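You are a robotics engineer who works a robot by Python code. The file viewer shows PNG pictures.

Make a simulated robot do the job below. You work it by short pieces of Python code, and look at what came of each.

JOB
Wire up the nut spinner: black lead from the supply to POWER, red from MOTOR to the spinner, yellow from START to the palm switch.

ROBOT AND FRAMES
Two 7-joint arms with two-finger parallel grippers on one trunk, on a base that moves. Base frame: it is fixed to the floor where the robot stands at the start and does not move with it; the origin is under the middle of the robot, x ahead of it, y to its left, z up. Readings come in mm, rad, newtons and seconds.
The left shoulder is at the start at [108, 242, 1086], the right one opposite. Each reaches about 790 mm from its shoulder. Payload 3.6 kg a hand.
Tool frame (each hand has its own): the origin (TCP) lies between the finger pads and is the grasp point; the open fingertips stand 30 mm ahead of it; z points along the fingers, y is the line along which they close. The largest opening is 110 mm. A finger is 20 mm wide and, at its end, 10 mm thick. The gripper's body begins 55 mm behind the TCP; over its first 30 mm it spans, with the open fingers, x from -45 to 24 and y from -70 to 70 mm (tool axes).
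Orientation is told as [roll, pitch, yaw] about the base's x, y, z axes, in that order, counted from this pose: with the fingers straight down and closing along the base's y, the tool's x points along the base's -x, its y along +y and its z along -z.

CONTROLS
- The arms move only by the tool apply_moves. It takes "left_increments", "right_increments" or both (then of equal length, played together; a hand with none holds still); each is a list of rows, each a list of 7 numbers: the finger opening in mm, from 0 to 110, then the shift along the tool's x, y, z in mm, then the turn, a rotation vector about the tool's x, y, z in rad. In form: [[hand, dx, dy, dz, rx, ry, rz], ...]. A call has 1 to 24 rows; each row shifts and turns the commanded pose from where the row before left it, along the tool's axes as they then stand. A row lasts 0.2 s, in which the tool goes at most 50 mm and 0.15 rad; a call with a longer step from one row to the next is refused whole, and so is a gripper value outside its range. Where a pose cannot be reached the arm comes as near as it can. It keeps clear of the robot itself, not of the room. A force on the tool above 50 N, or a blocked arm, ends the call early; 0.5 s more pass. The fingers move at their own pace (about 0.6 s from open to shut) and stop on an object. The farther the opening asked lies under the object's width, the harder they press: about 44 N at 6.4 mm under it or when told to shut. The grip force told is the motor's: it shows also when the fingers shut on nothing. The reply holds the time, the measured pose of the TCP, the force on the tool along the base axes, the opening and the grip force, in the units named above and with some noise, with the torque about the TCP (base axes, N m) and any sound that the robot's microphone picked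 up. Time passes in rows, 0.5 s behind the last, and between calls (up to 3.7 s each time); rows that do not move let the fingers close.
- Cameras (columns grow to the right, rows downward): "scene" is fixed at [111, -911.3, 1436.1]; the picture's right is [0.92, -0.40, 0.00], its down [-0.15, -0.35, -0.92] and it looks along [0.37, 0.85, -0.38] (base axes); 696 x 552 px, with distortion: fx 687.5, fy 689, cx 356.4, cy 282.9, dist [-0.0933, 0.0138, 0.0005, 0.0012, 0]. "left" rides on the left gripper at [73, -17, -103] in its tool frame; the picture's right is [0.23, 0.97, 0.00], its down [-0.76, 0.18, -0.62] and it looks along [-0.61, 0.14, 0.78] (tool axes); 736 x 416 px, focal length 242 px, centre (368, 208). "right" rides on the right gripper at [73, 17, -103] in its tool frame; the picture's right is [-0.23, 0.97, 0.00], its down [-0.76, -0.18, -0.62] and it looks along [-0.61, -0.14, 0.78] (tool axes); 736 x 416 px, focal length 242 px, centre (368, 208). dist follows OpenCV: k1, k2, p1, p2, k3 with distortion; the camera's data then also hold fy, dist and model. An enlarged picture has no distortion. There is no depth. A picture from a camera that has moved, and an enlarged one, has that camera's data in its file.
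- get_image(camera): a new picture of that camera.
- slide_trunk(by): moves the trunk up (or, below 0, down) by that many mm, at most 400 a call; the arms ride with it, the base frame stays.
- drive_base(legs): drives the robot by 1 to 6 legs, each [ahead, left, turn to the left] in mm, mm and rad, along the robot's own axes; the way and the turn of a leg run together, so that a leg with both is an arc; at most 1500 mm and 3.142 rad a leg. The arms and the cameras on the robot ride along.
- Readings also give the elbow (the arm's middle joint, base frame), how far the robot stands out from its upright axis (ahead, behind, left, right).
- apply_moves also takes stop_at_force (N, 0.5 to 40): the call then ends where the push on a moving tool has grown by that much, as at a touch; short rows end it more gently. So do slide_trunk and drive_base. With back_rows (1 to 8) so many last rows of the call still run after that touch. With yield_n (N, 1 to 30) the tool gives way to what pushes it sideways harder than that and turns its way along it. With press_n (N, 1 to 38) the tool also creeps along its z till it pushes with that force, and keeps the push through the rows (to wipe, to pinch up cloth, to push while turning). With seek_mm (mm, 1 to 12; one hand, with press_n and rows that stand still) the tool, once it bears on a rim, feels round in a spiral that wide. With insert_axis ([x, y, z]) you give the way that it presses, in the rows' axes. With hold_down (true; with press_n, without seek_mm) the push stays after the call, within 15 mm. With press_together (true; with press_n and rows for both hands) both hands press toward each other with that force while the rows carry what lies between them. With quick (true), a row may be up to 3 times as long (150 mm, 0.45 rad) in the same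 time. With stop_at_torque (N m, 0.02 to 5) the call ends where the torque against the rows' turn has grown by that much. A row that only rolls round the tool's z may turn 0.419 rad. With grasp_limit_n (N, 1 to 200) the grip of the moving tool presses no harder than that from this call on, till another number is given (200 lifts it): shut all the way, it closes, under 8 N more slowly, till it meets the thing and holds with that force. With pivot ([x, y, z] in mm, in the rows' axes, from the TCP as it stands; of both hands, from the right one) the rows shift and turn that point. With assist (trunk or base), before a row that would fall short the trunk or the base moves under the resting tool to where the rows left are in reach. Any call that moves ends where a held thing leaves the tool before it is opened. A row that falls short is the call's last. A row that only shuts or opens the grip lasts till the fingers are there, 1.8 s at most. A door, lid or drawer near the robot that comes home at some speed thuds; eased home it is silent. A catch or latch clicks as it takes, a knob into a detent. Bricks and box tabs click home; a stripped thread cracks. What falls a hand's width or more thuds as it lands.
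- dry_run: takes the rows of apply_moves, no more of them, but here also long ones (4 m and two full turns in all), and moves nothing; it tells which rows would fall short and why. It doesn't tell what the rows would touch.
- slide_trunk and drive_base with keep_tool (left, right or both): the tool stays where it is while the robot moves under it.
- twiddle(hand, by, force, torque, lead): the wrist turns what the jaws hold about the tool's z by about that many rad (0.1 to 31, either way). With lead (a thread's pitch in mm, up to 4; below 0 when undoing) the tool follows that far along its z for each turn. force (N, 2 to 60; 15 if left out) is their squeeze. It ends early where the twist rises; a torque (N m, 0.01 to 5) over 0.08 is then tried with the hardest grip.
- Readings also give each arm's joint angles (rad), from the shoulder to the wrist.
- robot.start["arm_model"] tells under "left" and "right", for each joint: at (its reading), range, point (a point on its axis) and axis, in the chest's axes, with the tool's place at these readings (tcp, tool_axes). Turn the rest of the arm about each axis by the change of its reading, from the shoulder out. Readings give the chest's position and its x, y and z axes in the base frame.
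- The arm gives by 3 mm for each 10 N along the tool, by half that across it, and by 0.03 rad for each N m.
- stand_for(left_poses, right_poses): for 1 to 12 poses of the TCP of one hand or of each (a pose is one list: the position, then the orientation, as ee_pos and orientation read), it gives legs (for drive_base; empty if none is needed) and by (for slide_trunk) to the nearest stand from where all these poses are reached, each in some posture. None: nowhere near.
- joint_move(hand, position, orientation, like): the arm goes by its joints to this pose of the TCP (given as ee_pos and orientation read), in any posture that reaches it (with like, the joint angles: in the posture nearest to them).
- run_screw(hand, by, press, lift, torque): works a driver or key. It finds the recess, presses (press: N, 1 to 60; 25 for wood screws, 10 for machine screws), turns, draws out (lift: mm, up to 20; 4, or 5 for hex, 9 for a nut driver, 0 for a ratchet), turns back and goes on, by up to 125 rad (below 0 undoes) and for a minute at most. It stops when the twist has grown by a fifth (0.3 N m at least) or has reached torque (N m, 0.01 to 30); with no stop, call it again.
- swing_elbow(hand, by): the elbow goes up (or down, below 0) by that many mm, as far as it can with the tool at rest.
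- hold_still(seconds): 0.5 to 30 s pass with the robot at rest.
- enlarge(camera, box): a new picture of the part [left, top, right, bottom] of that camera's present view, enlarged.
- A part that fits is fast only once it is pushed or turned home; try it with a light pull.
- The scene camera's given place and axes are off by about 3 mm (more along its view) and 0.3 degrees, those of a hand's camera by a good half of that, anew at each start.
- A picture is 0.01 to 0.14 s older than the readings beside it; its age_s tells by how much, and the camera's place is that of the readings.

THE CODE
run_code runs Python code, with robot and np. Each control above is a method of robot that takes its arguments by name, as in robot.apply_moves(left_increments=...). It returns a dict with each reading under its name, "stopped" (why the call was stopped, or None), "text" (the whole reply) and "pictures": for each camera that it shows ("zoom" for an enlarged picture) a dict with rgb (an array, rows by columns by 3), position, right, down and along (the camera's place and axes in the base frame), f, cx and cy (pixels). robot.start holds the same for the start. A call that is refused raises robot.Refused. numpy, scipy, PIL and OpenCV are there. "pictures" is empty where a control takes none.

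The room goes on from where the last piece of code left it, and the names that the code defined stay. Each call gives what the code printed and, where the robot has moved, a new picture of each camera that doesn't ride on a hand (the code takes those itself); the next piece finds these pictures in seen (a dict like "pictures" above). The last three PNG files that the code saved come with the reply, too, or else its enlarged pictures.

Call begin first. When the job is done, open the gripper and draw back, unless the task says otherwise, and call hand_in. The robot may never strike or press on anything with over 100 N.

Request:
begin()

```text
The code runs in /workdir/runs/start0.
time: 0.0
left_ee_pos: [473.1, 216.7, 1111.6]
left_orientation: [-0.001, 0.0, 0.003]
left_ft_force: [-0.1, 0.9, -0.2]
left_torque: [-0.01, 0.03, 0.03]
left_width: 110.1
left_grasp_force: 0.0
left_joint angles: [2.639, 0.744, -1.955, 1.775, 2.861, -2.04, 1.627]
left_elbow: [284.9, 432.7, 1259.4]
right_ee_pos: [383.9, -149.8, 1187.3]
right_orientation: [0.001, 0.003, -0.001]
right_ft_force: [-0.3, -0.5, -0.7]
right_torque: [0.01, -0.03, -0.02]
right_width: 110.0
right_grasp_force: 0.1
right_joint angles: [2.649, 0.646, -1.588, 1.834, -1.644, 2.325, -2.707]
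right_elbow: [288.2, -405.7, 1279.4]
trunk travel left (down, up): [-204.0, 559.0]
robot x, y, heading: [0.3, -3.8, 0.003]
stands out: [527.0, 270.0, 507.0, 467.0]
chest position: [89.7, -0.1, 1091.9]
chest axes: [[0.9691, 0.0, -0.2468], [0.0, 1.0, 0.0], [0.2468, 0.0, 0.9691]]
at 0 s; pictures: scene
```

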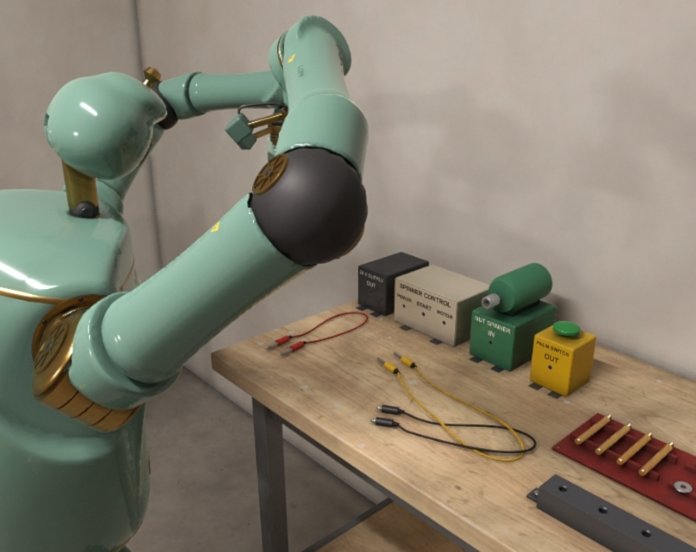

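```python
import numpy as np, json
from PIL import Image
print({k:(v if k not in('pictures','text') else None) for k,v in robot.start.items()})
def save(p,name): Image.fromarray(np.asarray(p['rgb']).astype('uint8')).save(name)
for c in ['left','right']:
    r=robot.get_image(camera=c); p=r['pictures'][c]; save(p,c+'.png'); print({k:v for k,v in p.items() if k!='rgb'})
r=robot.enlarge(camera='scene',box=[340,230,620,420]); p=r['pictures']['zoom']; save(p,'z.png'); print({k:v for k,v in p.items() if k!='rgb'})
```

```text
{'stopped': None, 'text': None, 'time': 0.0, 'left_ee_pos': [473.1, 216.7, 1111.6], 'left_orientation': [-0.001, 0.0, 0.003], 'left_ft_force': [-0.1, 0.9, -0.2], 'left_torque': [-0.01, 0.03, 0.03], 'left_width': 110.1, 'left_grasp_force': 0.0, 'left_joint angles': [2.639, 0.744, -1.955, 1.775, 2.861, -2.04, 1.627], 'left_elbow': [284.9, 432.7, 1259.4], 'right_ee_pos': [383.9, -149.8, 1187.3], 'right_orientation': [0.001, 0.003, -0.001], 'right_ft_force': [-0.3, -0.5, -0.7], 'right_torque': [0.01, -0.03, -0.02], 'right_width': 110.0, 'right_grasp_force': 0.1, 'right_joint angles': [2.649, 0.646, -1.588, 1.834, -1.644, 2.325, -2.707], 'right_elbow': [288.2, -405.7, 1279.4], 'trunk travel left (down, up)': [-204.0, 559.0], 'robot x, y, heading': [0.3, -3.8, 0.003], 'stands out': [527.0, 270.0, 507.0, 467.0], 'chest position': [89.7, -0.1, 1091.9], 'chest axes': [[0.9691, 0.0, -0.2468], [0.0, 1.0, 0.0], [0.2468, 0.0, 0.9691]], 'pictures': None, 'arm_model': {'left': {'at': [2.63929, 0.74438, -1.95477, 1.77517, 2.8599, -2.04046, 1.62665], 'range': [[-1.15192, 2.96706], [-0.40143, 2.56563], [-2.56563, 2.56563], [0.03491, 2.51327], [-2.86234, 2.86234], [-2.86234, 2.86234], [-3.00197, 3.00197]], 'point': [[19.3, 173.7, 0.2], [19.3, 241.7, 0.2], [52.4, 305.1, 60.5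], [148.1, 433.2, 212.2], [212.2, 374.2, 254.2], [319.0, 216.5, 299.6], [332.7, 216.5, 246.3]], 'axis': [[0.0, -1.0, 0.0], [-0.8767, 0.0, 0.4809], [-0.3538, -0.6775, -0.6449], [0.6909, 0.2756, -0.6684], [-0.5456, 0.8053, -0.2319], [-0.9617, 0.0473, 0.2699], [-0.2482, 0.0001, 0.9687]], 'slides': [False, False, False, False, False, False, False], 'tcp': [366.2, 216.5, 115.5], 'tool_axes': [[-0.9687, -0.0014, -0.2482], [-0.0013, 1.0, -0.0005], [0.2482, -0.0001, -0.9687]]}, 'right': {'at': [2.64871, 0.64542, -1.58773, 1.83452, -1.64445, 2.32565, -2.70613], 'range': [[-1.15192, 2.96706], [-0.40143, 2.56563], [-2.56563, 2.56563], [0.03491, 2.51327], [-2.86234, 2.86234], [-2.86234, 2.86234], [-3.00197, 3.00197]], 'point': [[19.3, -173.7, 0.1], [19.3, -241.7, 0.1], [54.6, -298.0, 66.0], [145.8, -406.1, 235.0], [176.3, -331.5, 288.3], [213.6, -149.7, 351.1], [227.1, -149.7, 297.8]], 'axis': [[0.0, -1.0, 0.0], [0.8813, 0.0, -0.4726], [0.3776, -0.6015, 0.704], [-0.8763, 0.0136, 0.4816], [0.1905, 0.9279, 0.3204], [-0.2311, 0.785, -0.5749], [0.2465, 0.0, -0.9692]], 'slides': [False, False, False, False, False, False, False], 'tcp': [260.4, -149.8, 166.9], 'tool_axes': [[-0.9692, -0.0005, -0.2465], [-0.0004, 1.0, -0.0001], [0.2465, 0.0, -0.9692]]}}}
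{'position': array([ 400.7,  200.2, 1215.2]), 'right': array([-2.290e-01,  9.734e-01,  8.000e-04]), 'down': array([0.7602, 0.1783, 0.6247]), 'along': array([ 0.608 ,  0.1437, -0.7809]), 'f': 242.2, 'cx': 368.0, 'cy': 208.0, 'age_s': 0.026}
{'position': array([ 311. , -132.6, 1290. ]), 'right': array([ 0.228 ,  0.9736, -0.0015]), 'down': array([ 0.7619, -0.1774,  0.623 ]), 'along': array([ 0.6063, -0.1431, -0.7822]), 'f': 242.2, 'cx': 368.0, 'cy': 208.0, 'age_s': 0.047}
{'position': array([ 111. , -911.3, 1436.1]), 'right': array([ 0.9174, -0.3979,  0.    ]), 'down': array([-0.1521, -0.3507, -0.9241]), 'along': array([ 0.3677,  0.8477, -0.3822]), 'f': 1682.8, 'cx': 40.4, 'cy': 169.9, 'age_s': 0.024}
at 0 s; pictures: left.png, right.png, z.png
```

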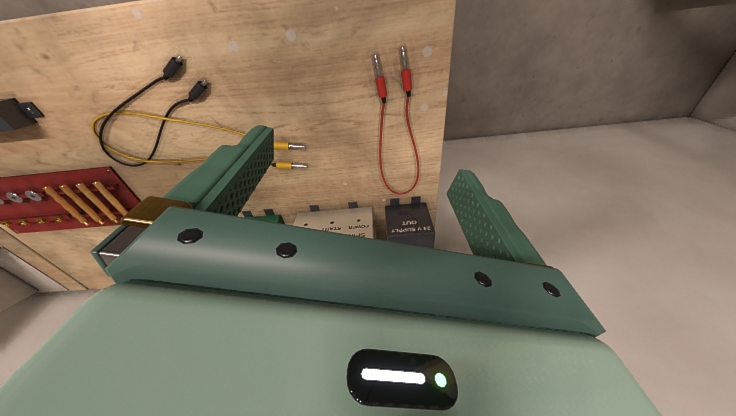

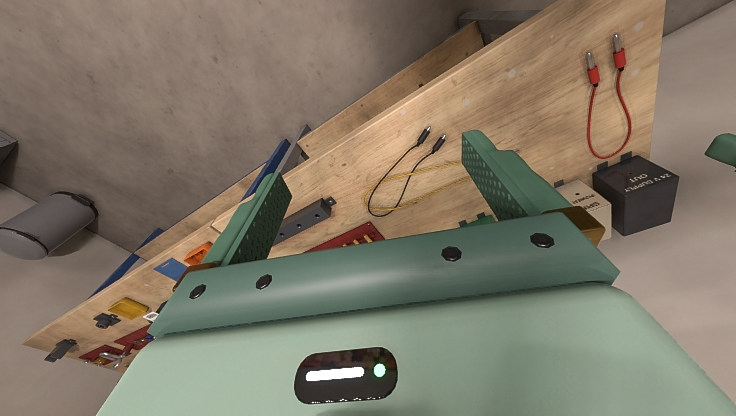

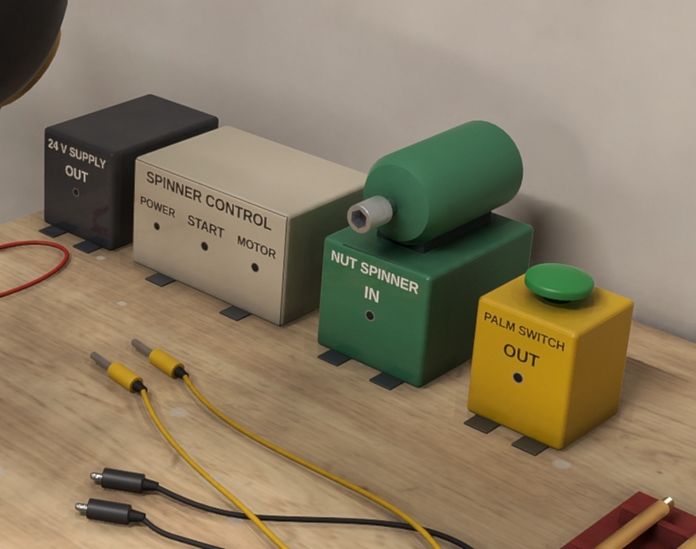

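```python
from scipy.spatial.transform import Rotation as Rot
import cv2
PICS={}
def ray(p,u,v):
    if 'dist' in p and p.get('dist') is not None:
        K=np.array([[p['f'],0,p['cx']],[0,p.get('fy',p['f']),p['cy']],[0,0,1]])
        x,y=cv2.undistortPoints(np.array([[[u,v]]],float),K,np.array(p['dist'],float))[0,0]
    else:
        x=(u-p['cx'])/p['f']; y=(v-p['cy'])/p['f']
    d=np.array(p['along'])+x*np.array(p['right'])+y*np.array(p['down'])
    return np.array(p['position'],float), d/np.linalg.norm(d)
def onz(p,u,v,z):
    o,d=ray(p,u,v); return o+d*(z-o[2])/d[2]
def onplane(p,u,v,P,n):
    o,d=ray(p,u,v); return o+d*np.dot(np.array(P)-o,n)/np.dot(d,n)
def tri(*obs):
    A=np.zeros((3,3));b=np.zeros(3);R=[]
    for p,u,v in obs:
        o,d=ray(p,u,v); M=np.eye(3)-np.outer(d,d); A+=M; b+=M@o; R.append((o,M))
    X=np.linalg.solve(A,b)
    return X,[round(float(np.linalg.norm(M@(X-o))),2) for o,M in R]
def proj(p,X):
    d=np.array(X,float)-np.array(p['position']); z=d@p['along']
    return np.array([p['cx']+p['f']*(d@p['right'])/z, p['cy']+p['f']*(d@p['down'])/z])
def zoom(cam,box,name):
    r=robot.enlarge(camera=cam,box=[int(b) for b in box]); p=r['pictures']['zoom']; save(p,name+'.png'); PICS[name]=p; return p
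def shot(cam,name):
    r=robot.get_image(camera=cam); p=r['pictures'][cam]; save(p,name+'.png'); PICS[name]=p; return p
np.set_printoptions(precision=3,suppress=True)
PICS['s_boxes']=p
zoom('left',[350,30,450,120],'l_red')
zoom('left',[140,40,320,180],'l_by')
zoom('scene',[255,300,435,440],'s_plugs')
for k in PICS: print(k,PICS[k]['rgb'].shape)
```

```text
s_boxes (549, 696, 3)
l_red (416, 736, 3)
l_by (416, 736, 3)
s_plugs (549, 696, 3)
at 0 s; pictures: l_red.png, l_by.png, s_plugs.png
```

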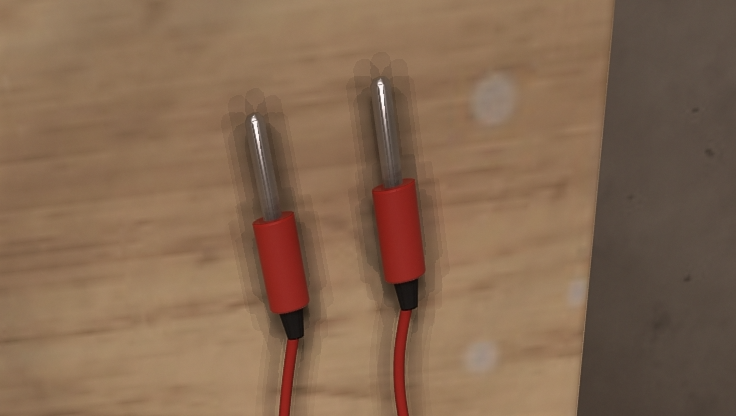

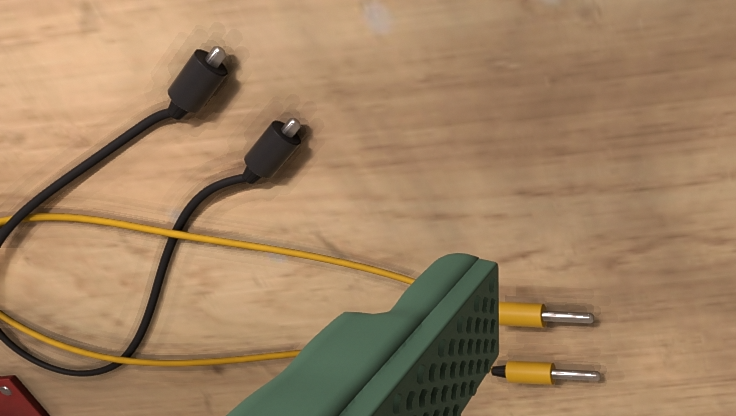

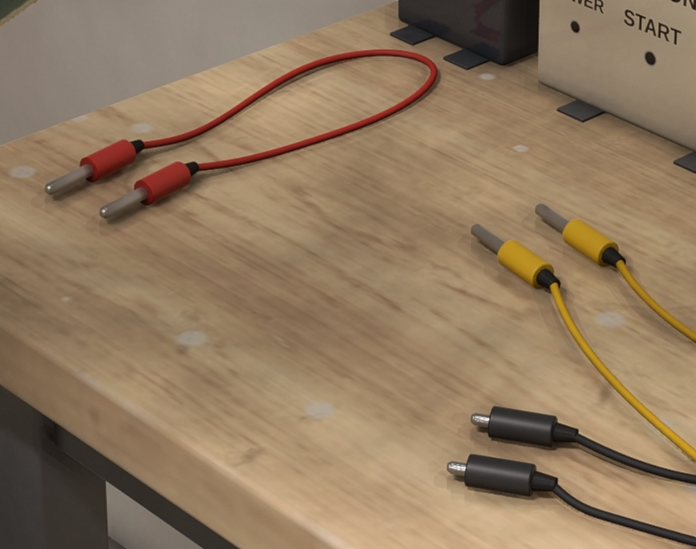

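```python
S=PICS['s_plugs'];Lr=PICS['l_red'];Lb=PICS['l_by']
print('red A tip',tri((S,48,189),(Lr,380,79)));print('red A rear',tri((S,143,145),(Lr,407,310)))
print('red B tip',tri((S,102,213),(Lr,254,115)));print('red B rear',tri((S,198,166),(Lr,293,339)))
print('y1 tip',tri((S,474,228),(Lb,594,318)));print('y2 tip',tri((S,538,208),(Lb,600,377)));print('y2 rear',tri((S,622,262),(Lb,492,370)))
print('b1 tip',tri((S,448,467),(Lb,221,48)));print('b1 rear',tri((S,556,484),(Lb,172,116)))
print('b2 tip',tri((S,472,419),(Lb,296,120)));print('b2 rear',tri((S,577,436),(Lb,246,180)))
print('spot',tri((S,22,172),(Lr,493,98)),tri((S,141,128),(Lr,481,357)),tri((S,318,410),(Lb,377,16)))
zoom('left',[270,185,450,260],'l_boxes')
zoom('scene',[350,250,470,345],'s_b1')
zoom('scene',[460,290,600,400],'s_b2')
```

```text
red A tip (array([425.466, 256.726, 802.693]), [0.56, 0.56])
red A rear (array([486.894, 287.304, 801.124]), [0.21, 0.21])
red B tip (array([443.249, 221.343, 802.584]), [0.3, 0.3])
red B rear (array([504.924, 251.287, 802.056]), [0.21, 0.21])
y1 tip (array([609.183, 134.198, 802.107]), [0.62, 0.62])
y2 tip (array([648.622, 141.067, 801.981]), [1.32, 1.32])
y2 rear (array([659.597,  73.335, 803.064]), [0.53, 0.53])
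b1 tip (array([508.922, -53.065, 803.412]), [0.1, 0.1])
b1 rear (array([545.515, -83.505, 804.558]), [1.1, 1.1])
b2 tip (array([534.262, -23.201, 803.107]), [0.31, 0.31])
b2 rear (array([570.526, -53.899, 803.884]), [1.11, 1.11])
spot (array([422.338, 294.207, 795.197]), [0.39, 0.39]) (array([496.899, 320.137, 794.196]), [0.22, 0.22]) (array([479.011,  19.485, 796.615]), [0.18, 0.18])
at 0 s; pictures: l_boxes.png, s_b1.png, s_b2.png
```

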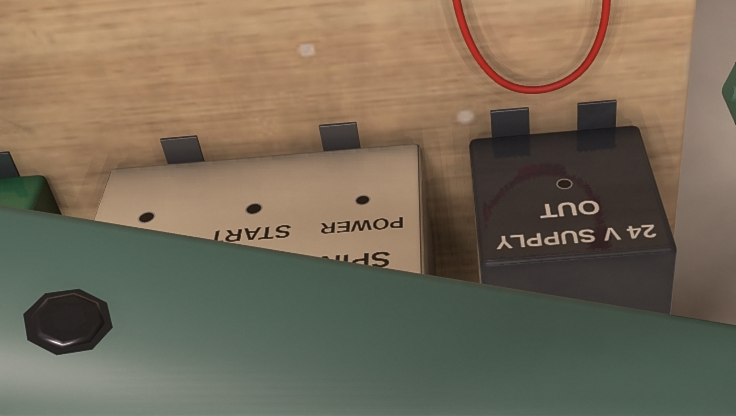

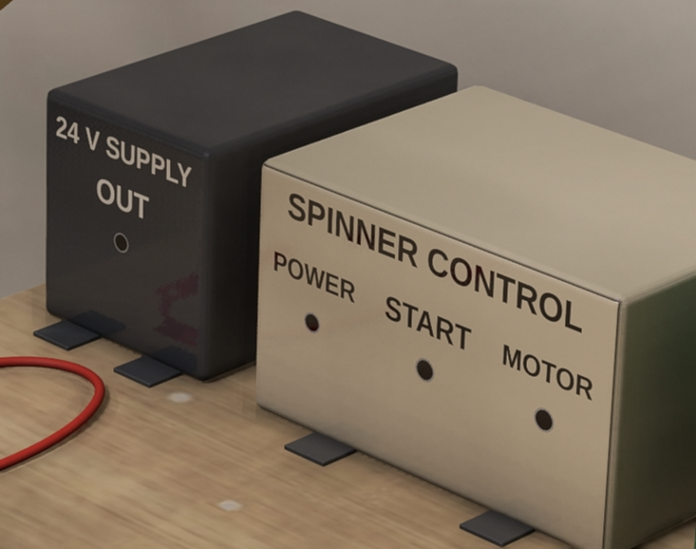

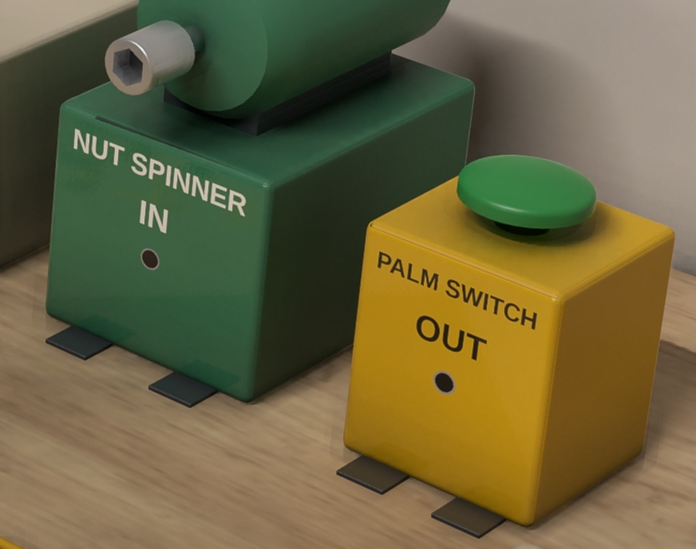

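```python
B1=PICS['s_b1'];B2=PICS['s_b2'];L=PICS['l_boxes']
print('supply',tri((B1,121,242),(L,564,183)))
print('power',tri((B1,312,322),(L,362,200)))
print('start',tri((B1,425,370),(L,254,208)))
print('motor',tri((B1,544,420),(L,147,217)))
ZT=795.5
for n,p,u,v in [('sup L',B1,48,315),('sup R',B1,205,380),('ctl L',B1,258,405),('spin L',B2,47,313),('spin R',B2,248,403),('palm L',B2,344,444),('palm R',B2,530,527),('palm back',B2,643,452)]:
    print(n,onz(p,u,v,ZT))
print('ctl R',onz(PICS['s_boxes'],281,325,ZT))
for n,u,v in [('supL',640,127),('supR',470,141),('ctlL',420,145),('ctlR',110,171),('spinL',45,176)]: print(n,onz(L,u,v,ZT))
print('sup top', tri((B1,48,92),(L,675,248)),tri((B1,207,155),(L,484,262)))
```

```text
supply (array([695.351, 353.939, 838.872]), [0.86, 0.86])
power (array([728.113, 257.771, 839.821]), [1.29, 1.29])
start (array([746.164, 205.398, 839.668]), [1.25, 1.25])
motor (array([764.24 , 152.924, 839.998]), [1.46, 1.46])
sup L [680.075 390.108 795.5  ]
sup R [710.628 311.709 795.5  ]
ctl L [719.283 284.113 795.5  ]
spin L [786.974  90.237 795.5  ]
spin R [818.607  -1.89  795.5  ]
palm L [833.519 -41.558 795.5  ]
palm R [ 859.047 -115.55   795.5  ]
palm back [931.834 -90.508 795.5  ]
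ctl R [775.552 128.313 795.5  ]
supL [683.886 398.327 795.5  ]
supR [713.759 312.606 795.5  ]
ctlL [722.593 287.013 795.5  ]
ctlR [779.513 124.68  795.5  ]
spinL [791.417  89.769 795.5  ]
sup top (array([683.734, 397.273, 886.642]), [0.78, 0.78]) (array([711.628, 313.738, 887.199]), [1.1, 1.1])
at 0 s; pictures: none, as the robot has not moved
```

```python
R0=np.diag([-1.,1,-1])
def o2R(o): return Rot.from_euler('xyz',o).as_matrix()@R0
def R2o(R): return Rot.from_matrix(R@R0).as_euler('xyz')
def Rz(a): return Rot.from_euler('z',a).as_matrix()
def Ry(a): return Rot.from_euler('y',a).as_matrix()
YAW=0.332
N=np.array([np.cos(YAW),np.sin(YAW),0]);T=np.array([-np.sin(YAW),np.cos(YAW),0]);Z=np.array([0,0,1.])
def W(n,t,z): return n*N+t*T+z*Z
def toW(X): return np.array([X@N,X@T,X[2]])
ST=dict(robot.start)
def upd(r):
    for k,v in r.items():
        if k not in('pictures',): ST[k]=v
    return r
def pose(h): return np.array(ST[h+'_ee_pos'],float),o2R(ST[h+'_orientation'])
AM=robot.start['arm_model']
def fk_chest(h,q):
    m=AM[h]; R=np.eye(3); t=np.zeros(3); pts=[];axs=[]
    for i in range(7):
        a=np.array(m['axis'][i]);a=a/np.linalg.norm(a);p=np.array(m['point'][i])
        pts.append(R@p+t);axs.append(R@a)
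        Ri=Rot.from_rotvec(a*(q[i]-m['at'][i])).as_matrix()
        t=t+R@(p-Ri@p); R=R@Ri
    return R@np.array(m['tcp'])+t, R@np.array(m['tool_axes']).T, np.array(pts), np.array(axs)
def chest(): return np.array(ST['chest position']),np.array(ST['chest axes']).T
for h in ['left','right']:
    P,R,pts,_=fk_chest(h,ST[h+'_joint angles']); c,C=chest(); print(c+C@P, C@R, pose(h)[0], c+C@pts[3], ST[h+'_elbow'])
sc=robot.start['pictures']['scene']; print({k:v for k,v in sc.items() if k!='rgb'})
for u,v in [(213,355),(300,418),(470,543),(355,303),(600,348)]: print(toW(onz(sc,u,v,ZT)))
Sb=PICS['s_boxes']
for n,u,v in [('ctl top',287,219),('spin top',423,280),('palm top',577,339),('spinIN',370,316),('palmOUT',518,378)]:
    print(n,toW(onplane(Sb,u,v,W(772,0,0),N)))
print('nose',toW(onplane(Sb,357,218,W(772,-219.5,0),T)),'motor top',toW(onplane(Sb,385,160,W(772,-219.5,0),T)),'button',toW(onplane(Sb,560,277,W(772,-349,0),T)))
zoom('left',[70,90,210,180],'l_cross')
zoom('scene',[410,385,550,475],'s_cross')
```

```text
[ 472.963  216.156 1113.308] [[-1.    -0.002  0.   ]
 [-0.002  1.    -0.001]
 [-0.    -0.001 -1.   ]] [ 473.1  216.7 1111.6] [ 285.698  433.008 1260.988] [284.9, 432.7, 1259.4]
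[ 383.392 -150.01  1189.535] [[-1.    -0.001 -0.   ]
 [-0.001  1.     0.001]
 [ 0.     0.001 -1.   ]] [ 383.9 -149.8 1187.3] [ 288.877 -406.355 1283.632] [288.2, -405.7, 1279.4]
{'position': array([ 111. , -911.3, 1436.1]), 'right': array([ 0.917, -0.398,  0.   ]), 'down': array([-0.152, -0.351, -0.924]), 'along': array([ 0.368,  0.848, -0.382]), 'f': 687.5, 'cx': 356.4, 'cy': 282.9, 'fy': 689.0, 'dist': array([-0.093,  0.014,  0.001,  0.001,  0.   ]), 'model': 'radial', 'age_s': 0.024}
[398.542 162.652 795.5  ]
[ 389.631 -123.622  795.5  ]
[ 372.199 -497.188  795.5  ]
[770.605 158.647 795.5  ]
[ 983.747 -335.791  795.5  ]
ctl top [ 772.    -133.349  891.612]
spin top [ 772.    -263.556  885.248]
palm top [ 772.    -390.982  886.404]
spinIN [ 772.    -219.427  838.467]
palmOUT [ 772.    -350.228  838.794]
nose [ 745.311 -219.5    928.981] motor top [ 774.263 -219.5    967.209] button [ 814.88  -349.     904.416]
at 0 s; pictures: l_cross.png, s_cross.png
```

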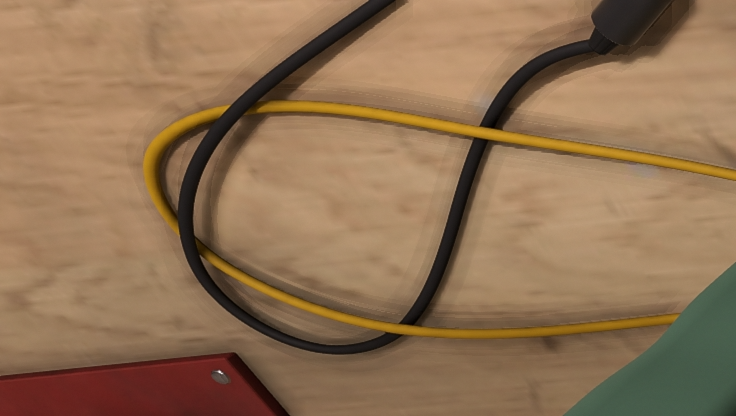

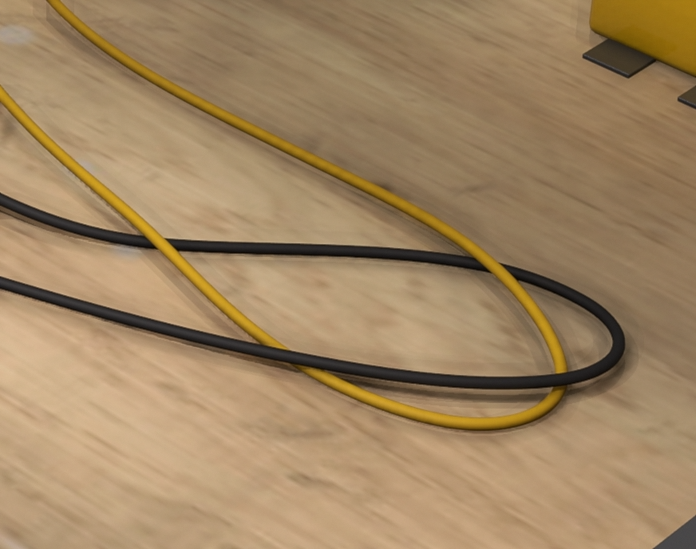

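```python
def plen(pts): return sum(np.linalg.norm(pts[i+1]-pts[i]) for i in range(len(pts)-1))
blk=[toW(onz(sc,u,v,799)) for u,v in [(402,411),(420,419),(440,424),(470,425),(500,427),(522,433),(535,444),(525,450),(500,450),(470,446),(440,440),(412,433),(398,425)]]
yel=[toW(onz(sc,u,v,799)) for u,v in [(397,373),(408,390),(425,408),(443,424),(468,446),(490,458),(508,460),(522,453),(518,438),(506,425),(480,412),(450,398),(428,382),(415,367)]]
red=[toW(onz(sc,u,v,799)) for u,v in [(291,337),(308,333),(330,319),(350,313),(367,317),(360,327),(335,336),(305,343)]]
for n,c in [('blk',blk),('yel',yel),('red',red)]: print(n,plen(c)); print(np.array(c)[:,:2].round())
r=upd(robot.drive_base(legs=[[0,0,YAW-0.003],[20,-120,0]])); print(r['text'])
```

```text
blk 472.09062142848984
[[ 526. -227.]
 [ 530. -263.]
 [ 544. -295.]
 [ 577. -331.]
 [ 608. -367.]
 [ 620. -402.]
 [ 610. -433.]
 [ 586. -432.]
 [ 558. -405.]
 [ 532. -367.]
 [ 510. -325.]
 [ 492. -282.]
 [ 491. -251.]]
yel 660.8238825814934
[[ 610. -132.]
 [ 582. -187.]
 [ 561. -247.]
 [ 547. -299.]
 [ 530. -365.]
 [ 531. -407.]
 [ 546. -429.]
 [ 576. -433.]
 [ 604. -405.]
 [ 620. -371.]
 [ 619. -318.]
 [ 616. -255.]
 [ 628. -193.]
 [ 651. -139.]]
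red 397.10877697637125
[[555. 116.]
 [592. 107.]
 [669. 127.]
 [721. 121.]
 [735.  81.]
 [690.  55.]
 [624.  59.]
 [560.  76.]]
time: 2.8
left_ee_pos: [437.3, 247.5, 1111.7]
left_orientation: [0.0, -0.001, 0.324]
left_ft_force: [-0.1, -0.5, -0.3]
left_torque: [0.02, 0.03, -0.01]
left_width: 110.1
left_grasp_force: 0.0
left_joint angles: [2.639, 0.744, -1.955, 1.775, 2.861, -2.04, 1.627]
left_elbow: [188.7, 393.0, 1260.4]
right_ee_pos: [468.8, -129.2, 1187.8]
right_orientation: [-0.001, 0.001, 0.324]
right_ft_force: [0.8, 0.1, -0.2]
right_torque: [0.01, -0.01, 0.0]
right_width: 110.0
right_grasp_force: 0.0
right_joint angles: [2.648, 0.646, -1.588, 1.836, -1.644, 2.327, -2.705]
right_elbow: [461.8, -398.9, 1283.5]
trunk travel left (down, up): [-204.0, 559.0]
robot x, y, heading: [56.7, -106.4, 0.325]
stands out: [527.0, 306.0, 508.0, 467.0]
chest position: [141.8, -80.0, 1091.1]
chest axes: [[0.9188, 0.3082, -0.2467], [-0.3181, 0.9481, -0.0005], [0.2338, 0.0789, 0.9691]]
at 3 s; pictures: scene
```

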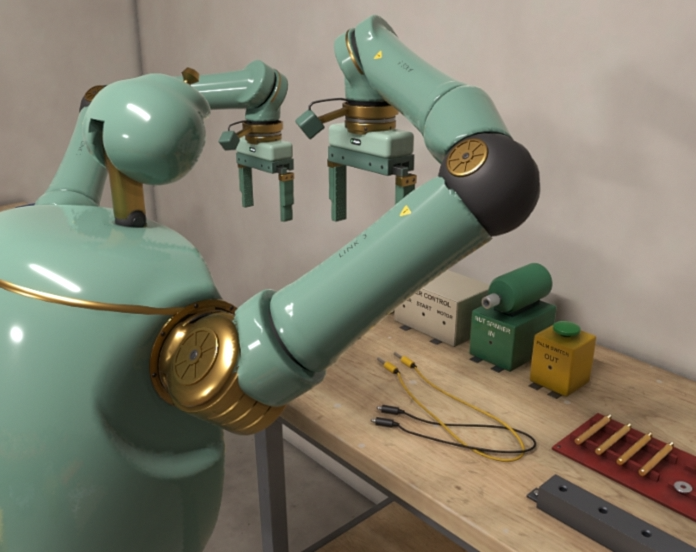

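```python
from scipy.optimize import least_squares
def Rg(yaw_deg,tilt_deg,flip=False):
    R=Rz(YAW+np.radians(yaw_deg))@Ry(-np.radians(tilt_deg))@R0
    return R@Rz(np.pi) if flip else R
def ik(h,P,R,q0=None,it=60):
    c,C=chest(); Pc=C.T@(P-c); Rc=C.T@R
    q=np.array(ST[h+'_joint angles'] if q0 is None else q0,float); rg=np.array(AM[h]['range']); mid=rg.mean(1); half=(rg[:,1]-rg[:,0])/2
    for k in range(it):
        p,Rr,pts,axs=fk_chest(h,q)
        U,_,Vt=np.linalg.svd(Rc@Rr.T)
        e=np.r_[(Pc-p)/300,Rot.from_matrix(U@Vt).as_rotvec()]
        J=np.vstack([np.cross(axs,p-pts).T/300,axs.T])
        Ji=J.T@np.linalg.inv(J@J.T+1e-3*np.eye(6))
        g=-((q-mid)/half)**7*0.15 if k<it-10 else 0*q
        dq=Ji@e+(np.eye(7)-Ji@J)@g
        dq*=min(1,0.3/max(1e-9,np.abs(dq).max()))
        q=np.clip(q+dq,rg[:,0]+0.02,rg[:,1]-0.02)
    return q,np.linalg.norm(e[:3])*300,np.linalg.norm(e[3:])
def rows_for(P0,Rs,way,width,step=40,ang=0.13):
    rows=[]
    for P1,R1 in way:
        rv=Rot.from_matrix(Rs.T@R1).as_rotvec(); d=P1-P0
        n=max(1,int(np.ceil(max(np.linalg.norm(d)/step,np.linalg.norm(rv)/ang))))
        for i in range(n):
            rows.append([float(width)]+list(map(float,Rs.T@d/n))+list(map(float,rv/n))); Rs=Rs@Rot.from_rotvec(rv/n).as_matrix()
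        P0=P1
    return rows
GW={'left':110,'right':110}
def status(h):
    P,R=pose(h); return f"{h} W={toW(P).round(1)} o={np.array(ST[h+'_orientation']).round(3)} w={ST[h+'_width']} g={ST[h+'_grasp_force']} F={toW(np.array(ST[h+'_ft_force'])).round(1)} q={ST[h+'_joint angles']}"
def go(h,way,width=None,step=40,ang=0.13,quiet=False,**kw):
    if width is not None: GW[h]=width
    P0,Rs=pose(h); rows=rows_for(P0,Rs,way,GW[h],step,ang)
    for i in range(0,len(rows),24):
        r=upd(robot.apply_moves(**{h+'_increments':rows[i:i+24]},**kw))
        extra=[l for l in r['text'].split('\n') if not l.startswith(('left_','right_','time','trunk travel','robot x','stands out','chest','at '))]
        if extra: print(extra)
        if r['stopped']: print('STOPPED',r['stopped']); break
    P,R=pose(h)
    if not quiet: print(status(h),'err',toW(P-way[-1][0]).round(1),round(float(Rot.from_matrix(R.T@way[-1][1]).magnitude()),3))
    return r
def dry(h,way):
    P0,Rs=pose(h); rows=rows_for(P0,Rs,way,GW[h],400,0.8)
    r=robot.dry_run(**{h+'_increments':rows}); print(r['text'])
for h in ['left','right']:
    print(h)
    for t in [108,7,-49,-104,-220,-350]:
        for fl in [True,False]:
            q=None
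            for yw in ([0,-60,-120,-180] if fl else [0]):
                q,e1,e2=ik(h,W(735,t,860),Rg(yw,0),q,25)
            q,e1,e2=ik(h,W(735,t,860),Rg(0,40,fl),q)
            print(t,fl,q.round(2),round(e1,1),round(e2,3))
```

```text
left
108 True [ 2.95 -0.38 -0.25  0.05  2.26 -2.05 -2.98] 831.3 1.683
108 False [ 2.07  0.56 -2.25  1.44  1.32 -0.75 -2.98] 2.4 1.865
7 True [ 2.95 -0.38  0.03  0.05  2.29 -1.72 -2.98] 887.0 1.893
7 False [ 1.67  0.43 -1.6   1.36  1.19 -1.28  1.5 ] 0.0 0.0
-49 True [ 2.95 -0.38 -0.16  0.05  2.26 -1.92 -2.98] 806.3 1.73
-49 False [ 1.7   0.28 -1.65  1.26  1.21 -1.3   1.57] 0.0 0.0
-104 True [ 2.95 -0.38 -0.28  0.05  2.26 -2.02 -2.98] 759.2 1.658
-104 False [ 1.71  0.11 -1.67  1.12  1.23 -1.31  1.6 ] 0.0 0.0
-220 True [ 1.66 -0.38 -1.54  0.05  1.41 -0.9  -2.41] 100.5 0.108
-220 False [ 1.67 -0.37 -1.61  0.48  1.22 -1.22  1.4 ] 0.0 0.0
-350 True [ 1.65 -0.38 -1.7   0.15  1.25 -1.19 -1.72] 192.2 0.232
-350 False [ 1.71 -0.33 -1.89  0.45  1.42 -1.26  1.62] 252.4 0.325
right
108 True [ 1.75 -0.38 -2.21  0.35 -2.04  1.21  0.9 ] 301.6 0.412
108 False [ 1.65 -0.38 -2.11  0.05 -2.08  1.2  -2.42] 221.3 0.296
7 True [ 1.64 -0.38 -1.88  0.05 -2.14  1.07  0.53] 175.1 0.196
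7 False [ 1.64 -0.38 -1.88  0.05 -2.14  1.07 -2.61] 175.4 0.197
-49 True [ 1.79 -0.28 -1.95  0.66 -2.26  1.13  0.89] 0.0 0.0
-49 False [ 1.53 -0.38 -1.79  0.05 -1.74  1.05 -2.98] 122.7 0.394
-104 True [ 1.87 -0.08 -2.01  0.96 -2.27  1.1   1.02] 0.0 0.0
-104 False [-1.13 -0.38 -1.98  0.05 -2.01  0.41 -2.98] 1349.5 2.368
-220 True [ 1.93  0.26 -2.04  1.29 -2.35  1.03  1.07] 0.0 0.0
-220 False [-0.38 -0.38 -1.15  0.05 -1.04  2.36 -2.98] 919.1 2.213
-350 True [ 1.5   0.62 -1.33  1.41 -2.7   1.28  0.51] 0.0 0.0
-350 False [ 1.93  0.58 -2.03  1.41 -2.33  0.91 -2.22] 0.0 0.0
at 3 s; pictures: none, as the robot has not moved
```

```python
_M={h:(np.array([np.array(a)/np.linalg.norm(a) for a in AM[h]['axis']]),np.array(AM[h]['point']),np.array(AM[h]['at']),np.array(AM[h]['tcp']),np.array(AM[h]['tool_axes']).T) for h in AM}
def fk_chest(h,q):
    A,Pn,at,tcp,ta=_M[h]; R=np.eye(3); t=np.zeros(3); pts=[];axs=[]
    for i in range(7):
        pts.append(R@Pn[i]+t);axs.append(R@A[i])
        Ri=cv2.Rodrigues(A[i]*(q[i]-at[i]))[0]
        t=t+R@(Pn[i]-Ri@Pn[i]); R=R@Ri
    return R@tcp+t,R@ta,np.array(pts),np.array(axs)
def ik(h,P,R,q0=None,shift=np.zeros(3),wq=0.01):
    c,C=chest(); c=c+shift; Pc=C.T@(P-c); Rc=C.T@R
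    q0=np.array(ST[h+'_joint angles'] if q0 is None else q0,float); rg=np.array(AM[h]['range']); mid=rg.mean(1); half=(rg[:,1]-rg[:,0])/2
    def f(q):
        p,Rr,_,_=fk_chest(h,q)
        return np.r_[(p-Pc)/200,(Rr-Rc).ravel()*0.7,wq*(q-q0),0.03*((q-mid)/half)**7]
    s=least_squares(f,np.clip(q0,rg[:,0]+0.01,rg[:,1]-0.01),bounds=(rg[:,0],rg[:,1]),max_nfev=60)
    e=f(s.x); return s.x,np.linalg.norm(e[:3])*200,np.linalg.norm(e[3:12])
def path_ik(h,way,q=None,start=None,shift=np.zeros(3)):
    P0,Rs=pose(h) if start is None else start
    for P1,R1 in way:
        rv=Rot.from_matrix(Rs.T@R1).as_rotvec(); n=max(1,int(np.ceil(max(np.linalg.norm(P1-P0)/120,np.linalg.norm(rv)/0.35)))); worst=0
        for i in range(1,n+1):
            q,e1,e2=ik(h,P0+(P1-P0)*i/n,Rs@Rot.from_rotvec(rv*i/n).as_matrix(),q,shift); worst=max(worst,e1+200*e2)
        print('  ',toW(P1).round(),q.round(2),round(worst,1)); P0,Rs=P1,R1
    return q
for h in ['left','right']:
    print(h)
    ts=[108,7,-49,-104,-220] if h=='left' else [-350,-220,-104,-49]
    path_ik(h,[(W(550,ts[0],950),Rg(-90,0)),(W(550,ts[0],950),Rg(-179,0))]+[(W(735,t,860),Rg(0,40,True)) for t in ts])
dry('right',[(W(560,-380,980),Rg(-50,0))])
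```

```text
left
   [550. 108. 950.] [ 2.    0.82 -1.64  1.77  2.34 -1.96  0.03] 0.5
   [550. 108. 950.] [ 1.96  0.82 -1.59  1.77  2.34 -2.   -1.5 ] 0.1
   [735. 108. 860.] [ 1.62  0.67 -1.52  1.43  1.2  -1.19 -1.85] 0.0
   [735.   7. 860.] [ 1.63  0.43 -1.53  1.36  1.16 -1.32 -1.67] 0.0
   [735. -49. 860.] [ 1.62  0.28 -1.52  1.26  1.16 -1.37 -1.61] 0.0
   [ 735. -104.  860.] [ 1.62  0.12 -1.52  1.12  1.15 -1.39 -1.59] 0.0
   [ 735. -220.  860.] [ 1.65 -0.35 -1.55  0.52  1.17 -1.25 -1.73] 2.1
right
   [ 550. -350.  950.] [ 2.08  0.79 -1.75  1.75 -1.99  1.87 -1.23] 0.1
   [ 550. -350.  950.] [ 2.06  0.79 -1.73  1.75 -2.    1.89  0.32] 0.0
   [ 735. -350.  860.] [ 1.87  0.61 -1.92  1.41 -2.38  0.97  0.86] 0.1
   [ 735. -220.  860.] [ 1.93  0.26 -2.03  1.29 -2.35  1.03  1.06] 0.1
   [ 735. -104.  860.] [ 1.86 -0.07 -2.    0.96 -2.29  1.11  1.01] 0.1
   [735. -49. 860.] [ 1.77 -0.27 -1.89  0.67 -2.33  1.15  0.87] 0.6
every row is in reach
at 3 s; pictures: scene
```

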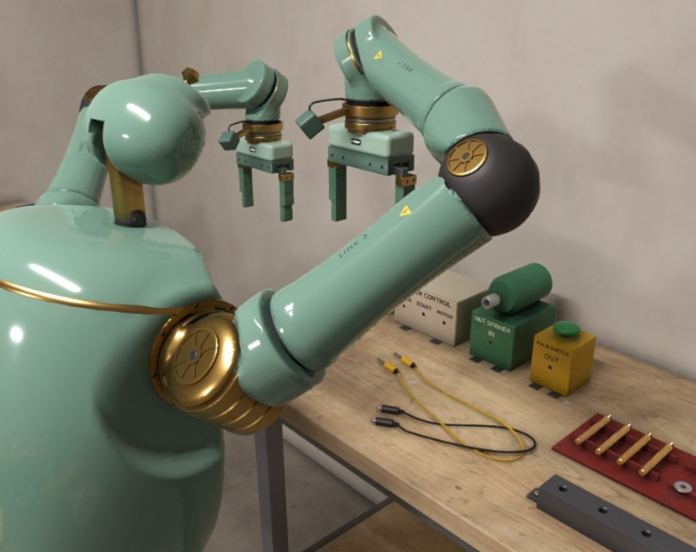

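```python
go('left',[(W(480,200,1120),Rg(0,0))])
go('right',[(W(520,-330,1100),Rg(-60,0)),(W(610,-433,960),Rg(-139,0))],width=30)
p=shot('right','r1')
c=proj(p,W(600,-420,800)); print(c)
p=zoom('right',[c[0]-110,c[1]-62,c[0]+110,c[1]+62],'r1z')
```

```text
['left hand out of reach, approached as far as the arm can: row 1 (row 1: joint 5 at its end (1 is at the shoulder); short by 11.0 mm and 0.0 rad)', "left joints allow a turn about the tool's z of: [4.712, -1.396]"]
left W=[ 490.7  118.2 1113.3] o=[ 0.004 -0.008  0.328] w=110.1 g=0.0 F=[-1.  -0.4 -0.2] q=[2.691, 0.805, -2.007, 1.796, 2.864, -2.058, 1.585] err [ 10.7 -81.8  -6.7] 0.01
["right joints allow a turn about the tool's z of: [4.189, -2.269]"]
right W=[ 609.  -431.6  960.4] o=[ 0.001 -0.001 -2.096] w=29.9 g=0.1 F=[ 0.1  0.1 -0.5] q=[2.044, 0.808, -1.71, 1.428, -2.072, 1.974, -0.757] err [-1.   1.4  0.4] 0.002
[353.147 109.488]
at 8 s; pictures: scene, r1.png, r1z.png
```

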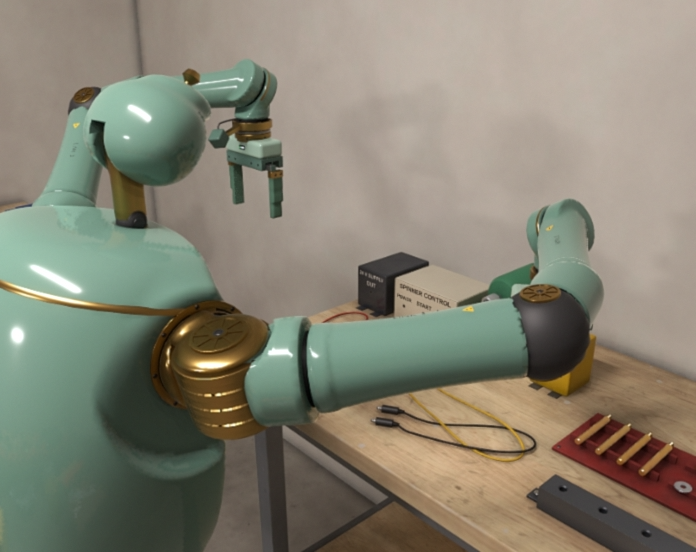

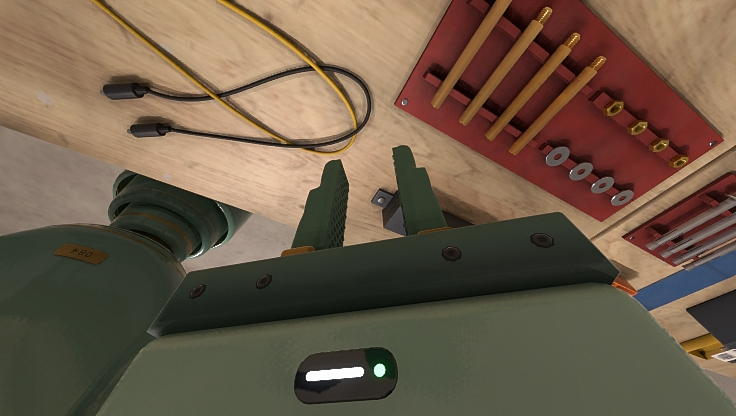

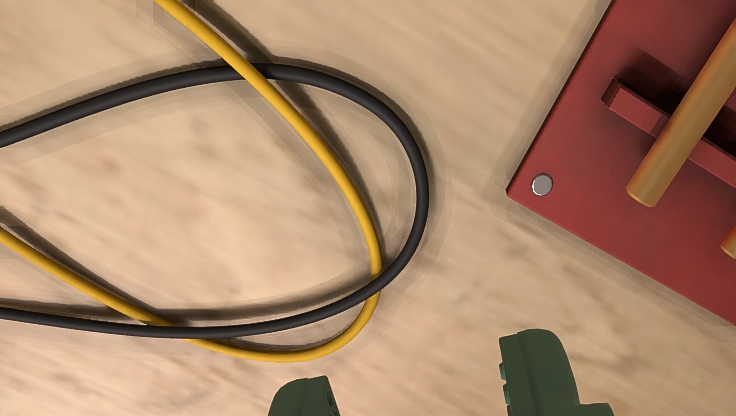

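```python
Sx=PICS['s_cross'];R1=PICS['r1z']
sc_curve=np.array([(495,267),(540,279),(575,294),(603,316),(617,335),(619,348),(611,364),(590,375),(562,379),(520,382)],float)
dense=np.vstack([np.linspace(sc_curve[i],sc_curve[i+1],20) for i in range(len(sc_curve)-1)])
for u,v in [(330,82),(385,112),(412,152),(422,200),(410,252),(378,284)]:
    res=[tri((R1,u,v),(Sx,a,b)) for a,b in dense]; e=np.array([x[1][0] for x in res])
    idx=[i for i in range(1,len(e)-1) if e[i]<=e[i-1] and e[i]<e[i+1] and e[i]<1.5]
    print((u,v),[(toW(res[i][0]).round(1),e[i]) for i in idx], 'z800',toW(onz(R1,u,v,800)).round(1))
print('yellow',[toW(onz(R1,u,v,800)).round(1) for u,v in [(300,125),(345,185),(372,245)]])
print('plate corner',toW(onz(R1,508,192,800)))
print('cross',tri((Sx,495,267),(R1,250,72)),tri((Sx,562,379),(R1,375,284)))
```

```text
(330, 82) [(array([ 626. , -395. ,  795.8]), np.float64(0.08)), (array([ 619.1, -394.7,  759.4]), np.float64(0.02))] z800 [ 626.7 -395.   800. ]
(385, 112) [(array([ 626.2, -412.7,  795. ]), np.float64(0.02)), (array([ 621.7, -414.1,  770.8]), np.float64(0.01))] z800 [ 627.1 -412.3  800. ]
(412, 152) [(array([ 620.3, -424.8,  795.6]), np.float64(0.04)), (array([ 620.3, -425.6,  793.9]), np.float64(0.76)), (array([ 617.7, -426.1,  783.4]), np.float64(0.03))] z800 [ 621.2 -424.3  800. ]
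(422, 200) [(array([ 609.9, -433.7,  798.3]), np.float64(0.01)), (array([ 609.9, -433.8,  798.1]), np.float64(0.02)), (array([ 608.1, -433.7,  792.7]), np.float64(0.89))] z800 [ 610.4 -433.5  800. ]
(410, 252) [(array([ 598.6, -435.5,  813.9]), np.float64(0.04)), (array([ 594.2, -437.6,  799.9]), np.float64(0.04))] z800 [ 594.3 -437.6  800. ]
(378, 284) [(array([ 589.2, -429.6,  825.2]), np.float64(0.01)), (array([ 580.1, -432.9,  800.6]), np.float64(0.1))] z800 [ 579.9 -433.1  800. ]
yellow [array([ 612.4, -391.7,  800. ]), array([ 603.3, -410.4,  800. ]), array([ 590.6, -425.8,  800. ])]
plate corner [ 624.857 -455.926  800.   ]
cross (array([ 707.998, -154.029,  796.41 ]), [3.14, 3.14]) (array([ 689.203, -219.845,  800.624]), [0.39, 0.39])
at 8 s; pictures: none, as the robot has not moved
```

```python
go('right',[(W(618.5,-427,900),Rg(-128,0)),(W(618.5,-427,845),Rg(-128,0))],width=14)
p=shot('right','r2')
p=zoom('right',[290,110,450,200],'r2z')
P,R=pose('right'); print(proj(p,P+R@[0,0,30]),proj(p,P+R@[0,0,47]),proj(p,P+R@[10,7,30]),proj(p,P+R@[10,-7,30]))
```

```text
["right joints allow a turn about the tool's z of: [4.189, -2.094]"]
right W=[ 620.1 -429.7  843.8] o=[-0.006  0.002 -1.896] w=14.1 g=0.0 F=[ 0.9 -0.1  0.4] q=[1.803, 0.775, -1.707, 1.374, -2.07, 1.707, -0.845] err [ 1.6 -2.7 -1.2] 0.009
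[369.485 279.972] [368.461 222.492] [405.076 203.106] [300.715 225.462]
at 10 s; pictures: scene, r2.png, r2z.png
```

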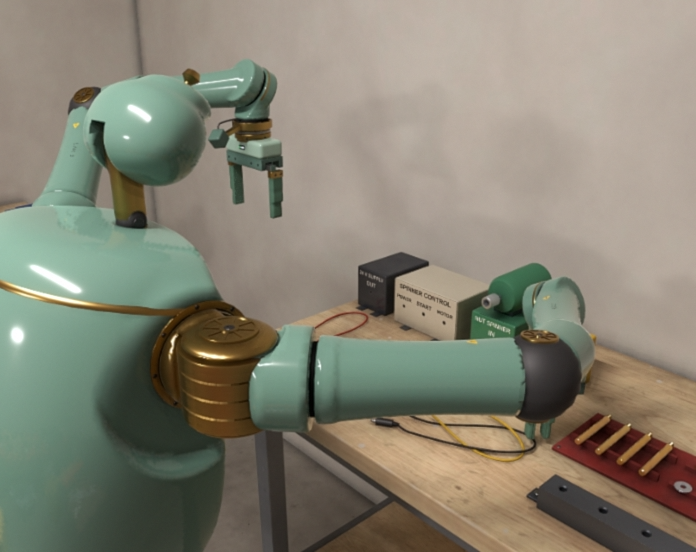

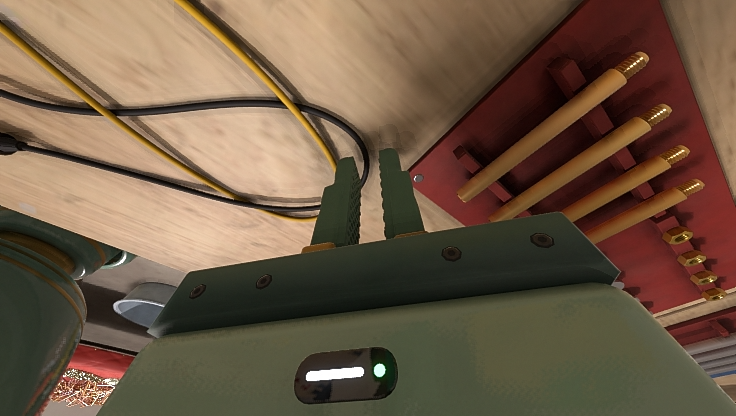

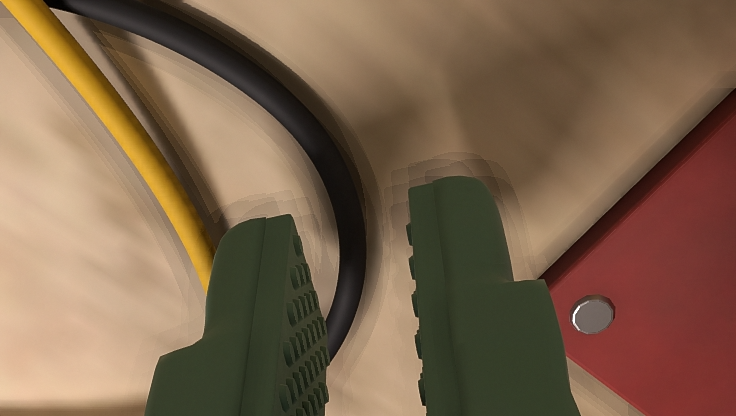

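```python
print(toW(onz(PICS['r2z'],348,222,797.5)),toW(onz(PICS['r2z'],335,170,797.5)))
go('right',[(W(618.5,-427,832),Rg(-128,0))])
go('right',[(W(618.5,-427,820),Rg(-128,0))],step=1.5,stop_at_force=3)
print(ST['text'])
```

```text
[ 618.373 -426.831  797.5  ] [ 623.529 -420.289  797.5  ]
["right joints allow a turn about the tool's z of: [4.189, -2.269]"]
right W=[ 618.4 -425.1  831.9] o=[ 0.002  0.002 -1.905] w=14.1 g=0.1 F=[0.3 0.5 0.1] q=[1.778, 0.775, -1.705, 1.389, -2.082, 1.681, -0.805] err [-0.1  1.9 -0.1] 0.004
["right joints allow a turn about the tool's z of: [4.189, -2.269]", "stopped in row 5 (right hand): the force on the tool changed by as much as was asked; the commanded pose now lies on the row's line, as far along as the tool got"]
STOPPED stopped in row 5 (right hand): the force on the tool changed by as much as was asked; the commanded pose now lies on the row's line, as far along as the tool got
right W=[ 618.  -424.4  829.2] o=[ 0.004  0.001 -1.903] w=14.1 g=0.0 F=[-0.2  0.6  0. ] q=[1.773, 0.773, -1.705, 1.386, -2.082, 1.676, -0.805] err [-0.5  2.6  9.2] 0.004
time: 12.3
left_ee_pos: [425.5, 271.8, 1113.5]
left_orientation: [0.004, -0.007, 0.326]
left_ft_force: [0.5, 0.2, 0.9]
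left_torque: [-0.03, 0.01, 0.0]
left_width: 110.1
left_grasp_force: 0.0
left_joint angles: [2.693, 0.805, -2.009, 1.796, 2.864, -2.059, 1.585]
left_elbow: [171.0, 401.8, 1258.3]
right_ee_pos: [722.6, -199.8, 829.2]
right_orientation: [0.004, 0.001, -1.903]
right_ft_force: [-0.4, 0.5, 0.0]
right_torque: [-0.04, 0.01, -0.01]
right_width: 14.1
right_grasp_force: 0.0
right_joint angles: [1.773, 0.773, -1.705, 1.386, -2.082, 1.676, -0.805]
right_elbow: [530.4, -414.6, 1071.5]
right joints allow a turn about the tool's z of: [4.189, -2.269]
trunk travel left (down, up): [-203.0, 560.0]
robot x, y, heading: [56.6, -106.2, 0.326]
stands out: [685.0, 306.0, 523.0, 508.0]
chest position: [143.3, -80.5, 1088.7]
chest axes: [[0.9184, 0.3082, -0.2482], [-0.3181, 0.948, 0.0], [0.2353, 0.079, 0.9687]]
stopped in row 5 (right hand): the force on the tool changed by as much as was asked; the commanded pose now lies on the row's line, as far along as the tool got
at 12 s; pictures: scene
```

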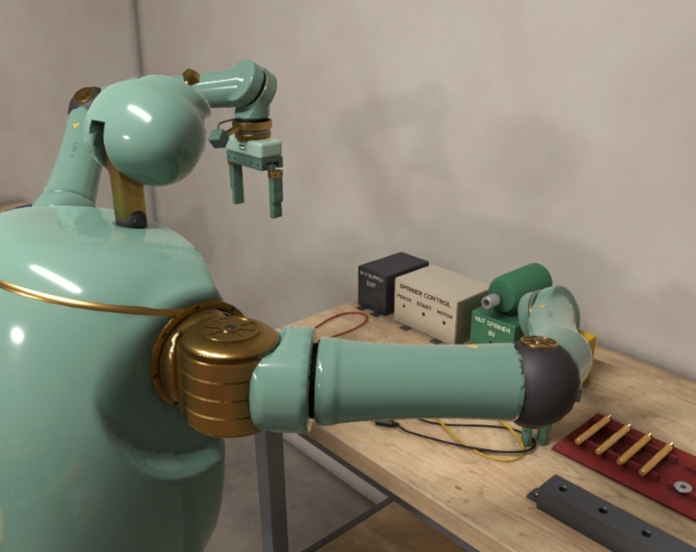

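```python
def step(h,dW,width=None,still=2,**kw):
    if width is not None: GW[h]=width
    P,R=pose(h); d=R.T@W(*dW)
    r=upd(robot.apply_moves(**{h+'_increments':[[GW[h]]+list(map(float,d))+[0,0,0]]+[[GW[h],0,0,0,0,0,0]]*still},**kw))
    if r['stopped']: print('STOPPED',r['stopped'])
    return r
for i in range(10):
    step('right',[0,0,-0.5],still=3); print(status('right')[:110])
    if ST['right_ft_force'][2]>2: break
p=zoom('right',[290,110,450,200],'r2z')
```

```text
right W=[ 618.1 -425.   828.7] o=[ 0.001  0.    -1.905] w=14.2 g=0.7 F=[-1.  -0.3  2.3] q=[1.773, 0.771, -1.70
at 13 s; pictures: scene, r2z.png
```

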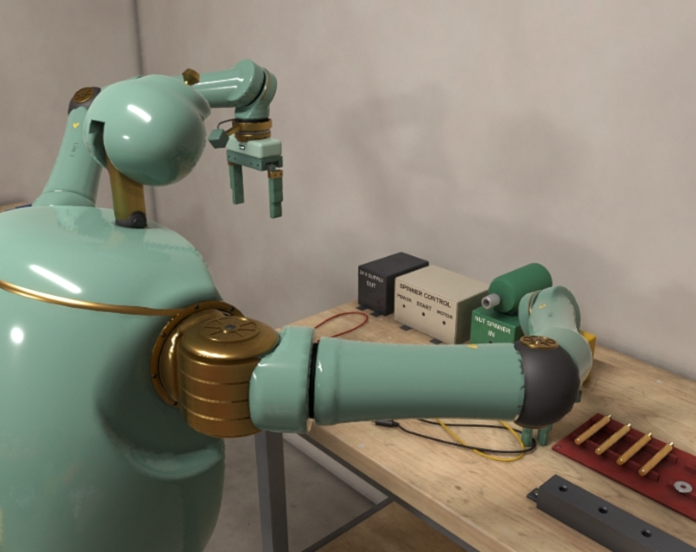

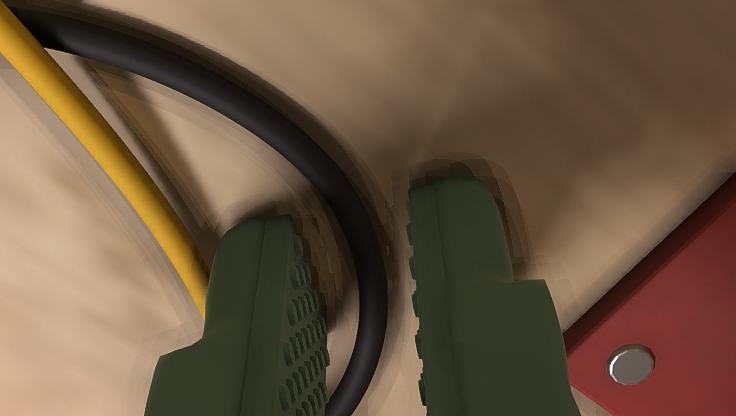

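```python
X,e=tri((PICS['r1z'],542,185),(PICS['r2z'],631,365)); print(toW(X),e)
step('right',[0,0,0.7])
step('right',[0,0,0],width=0,still=4,grasp_limit_n=15); print(status('right'))
P,R=pose('right')
go('right',[(P+[0,0,50],R)],step=10)
p=shot('right','r3')
p=zoom('scene',[360,330,600,500],'s3')
```

```text
[ 631.559 -463.523  801.886] [0.27, 0.27]
right W=[ 617.9 -424.6  829.1] o=[ 0.     0.002 -1.905] w=3.3 g=15.1 F=[ 0.4 -0.3 -0.9] q=[1.775, 0.773, -1.705, 1.384, -2.082, 1.677, -0.806]
["right joints allow a turn about the tool's z of: [4.189, -2.094]"]
right W=[ 618.6 -426.1  882.2] o=[ 0.     0.002 -1.905] w=3.3 g=14.9 F=[ 0.3  0.1 -0.2] q=[1.881, 0.787, -1.71, 1.414, -2.07, 1.785, -0.848] err [ 0.7 -1.5  3.1] 0.0
at 17 s; pictures: scene, r3.png, s3.png
```

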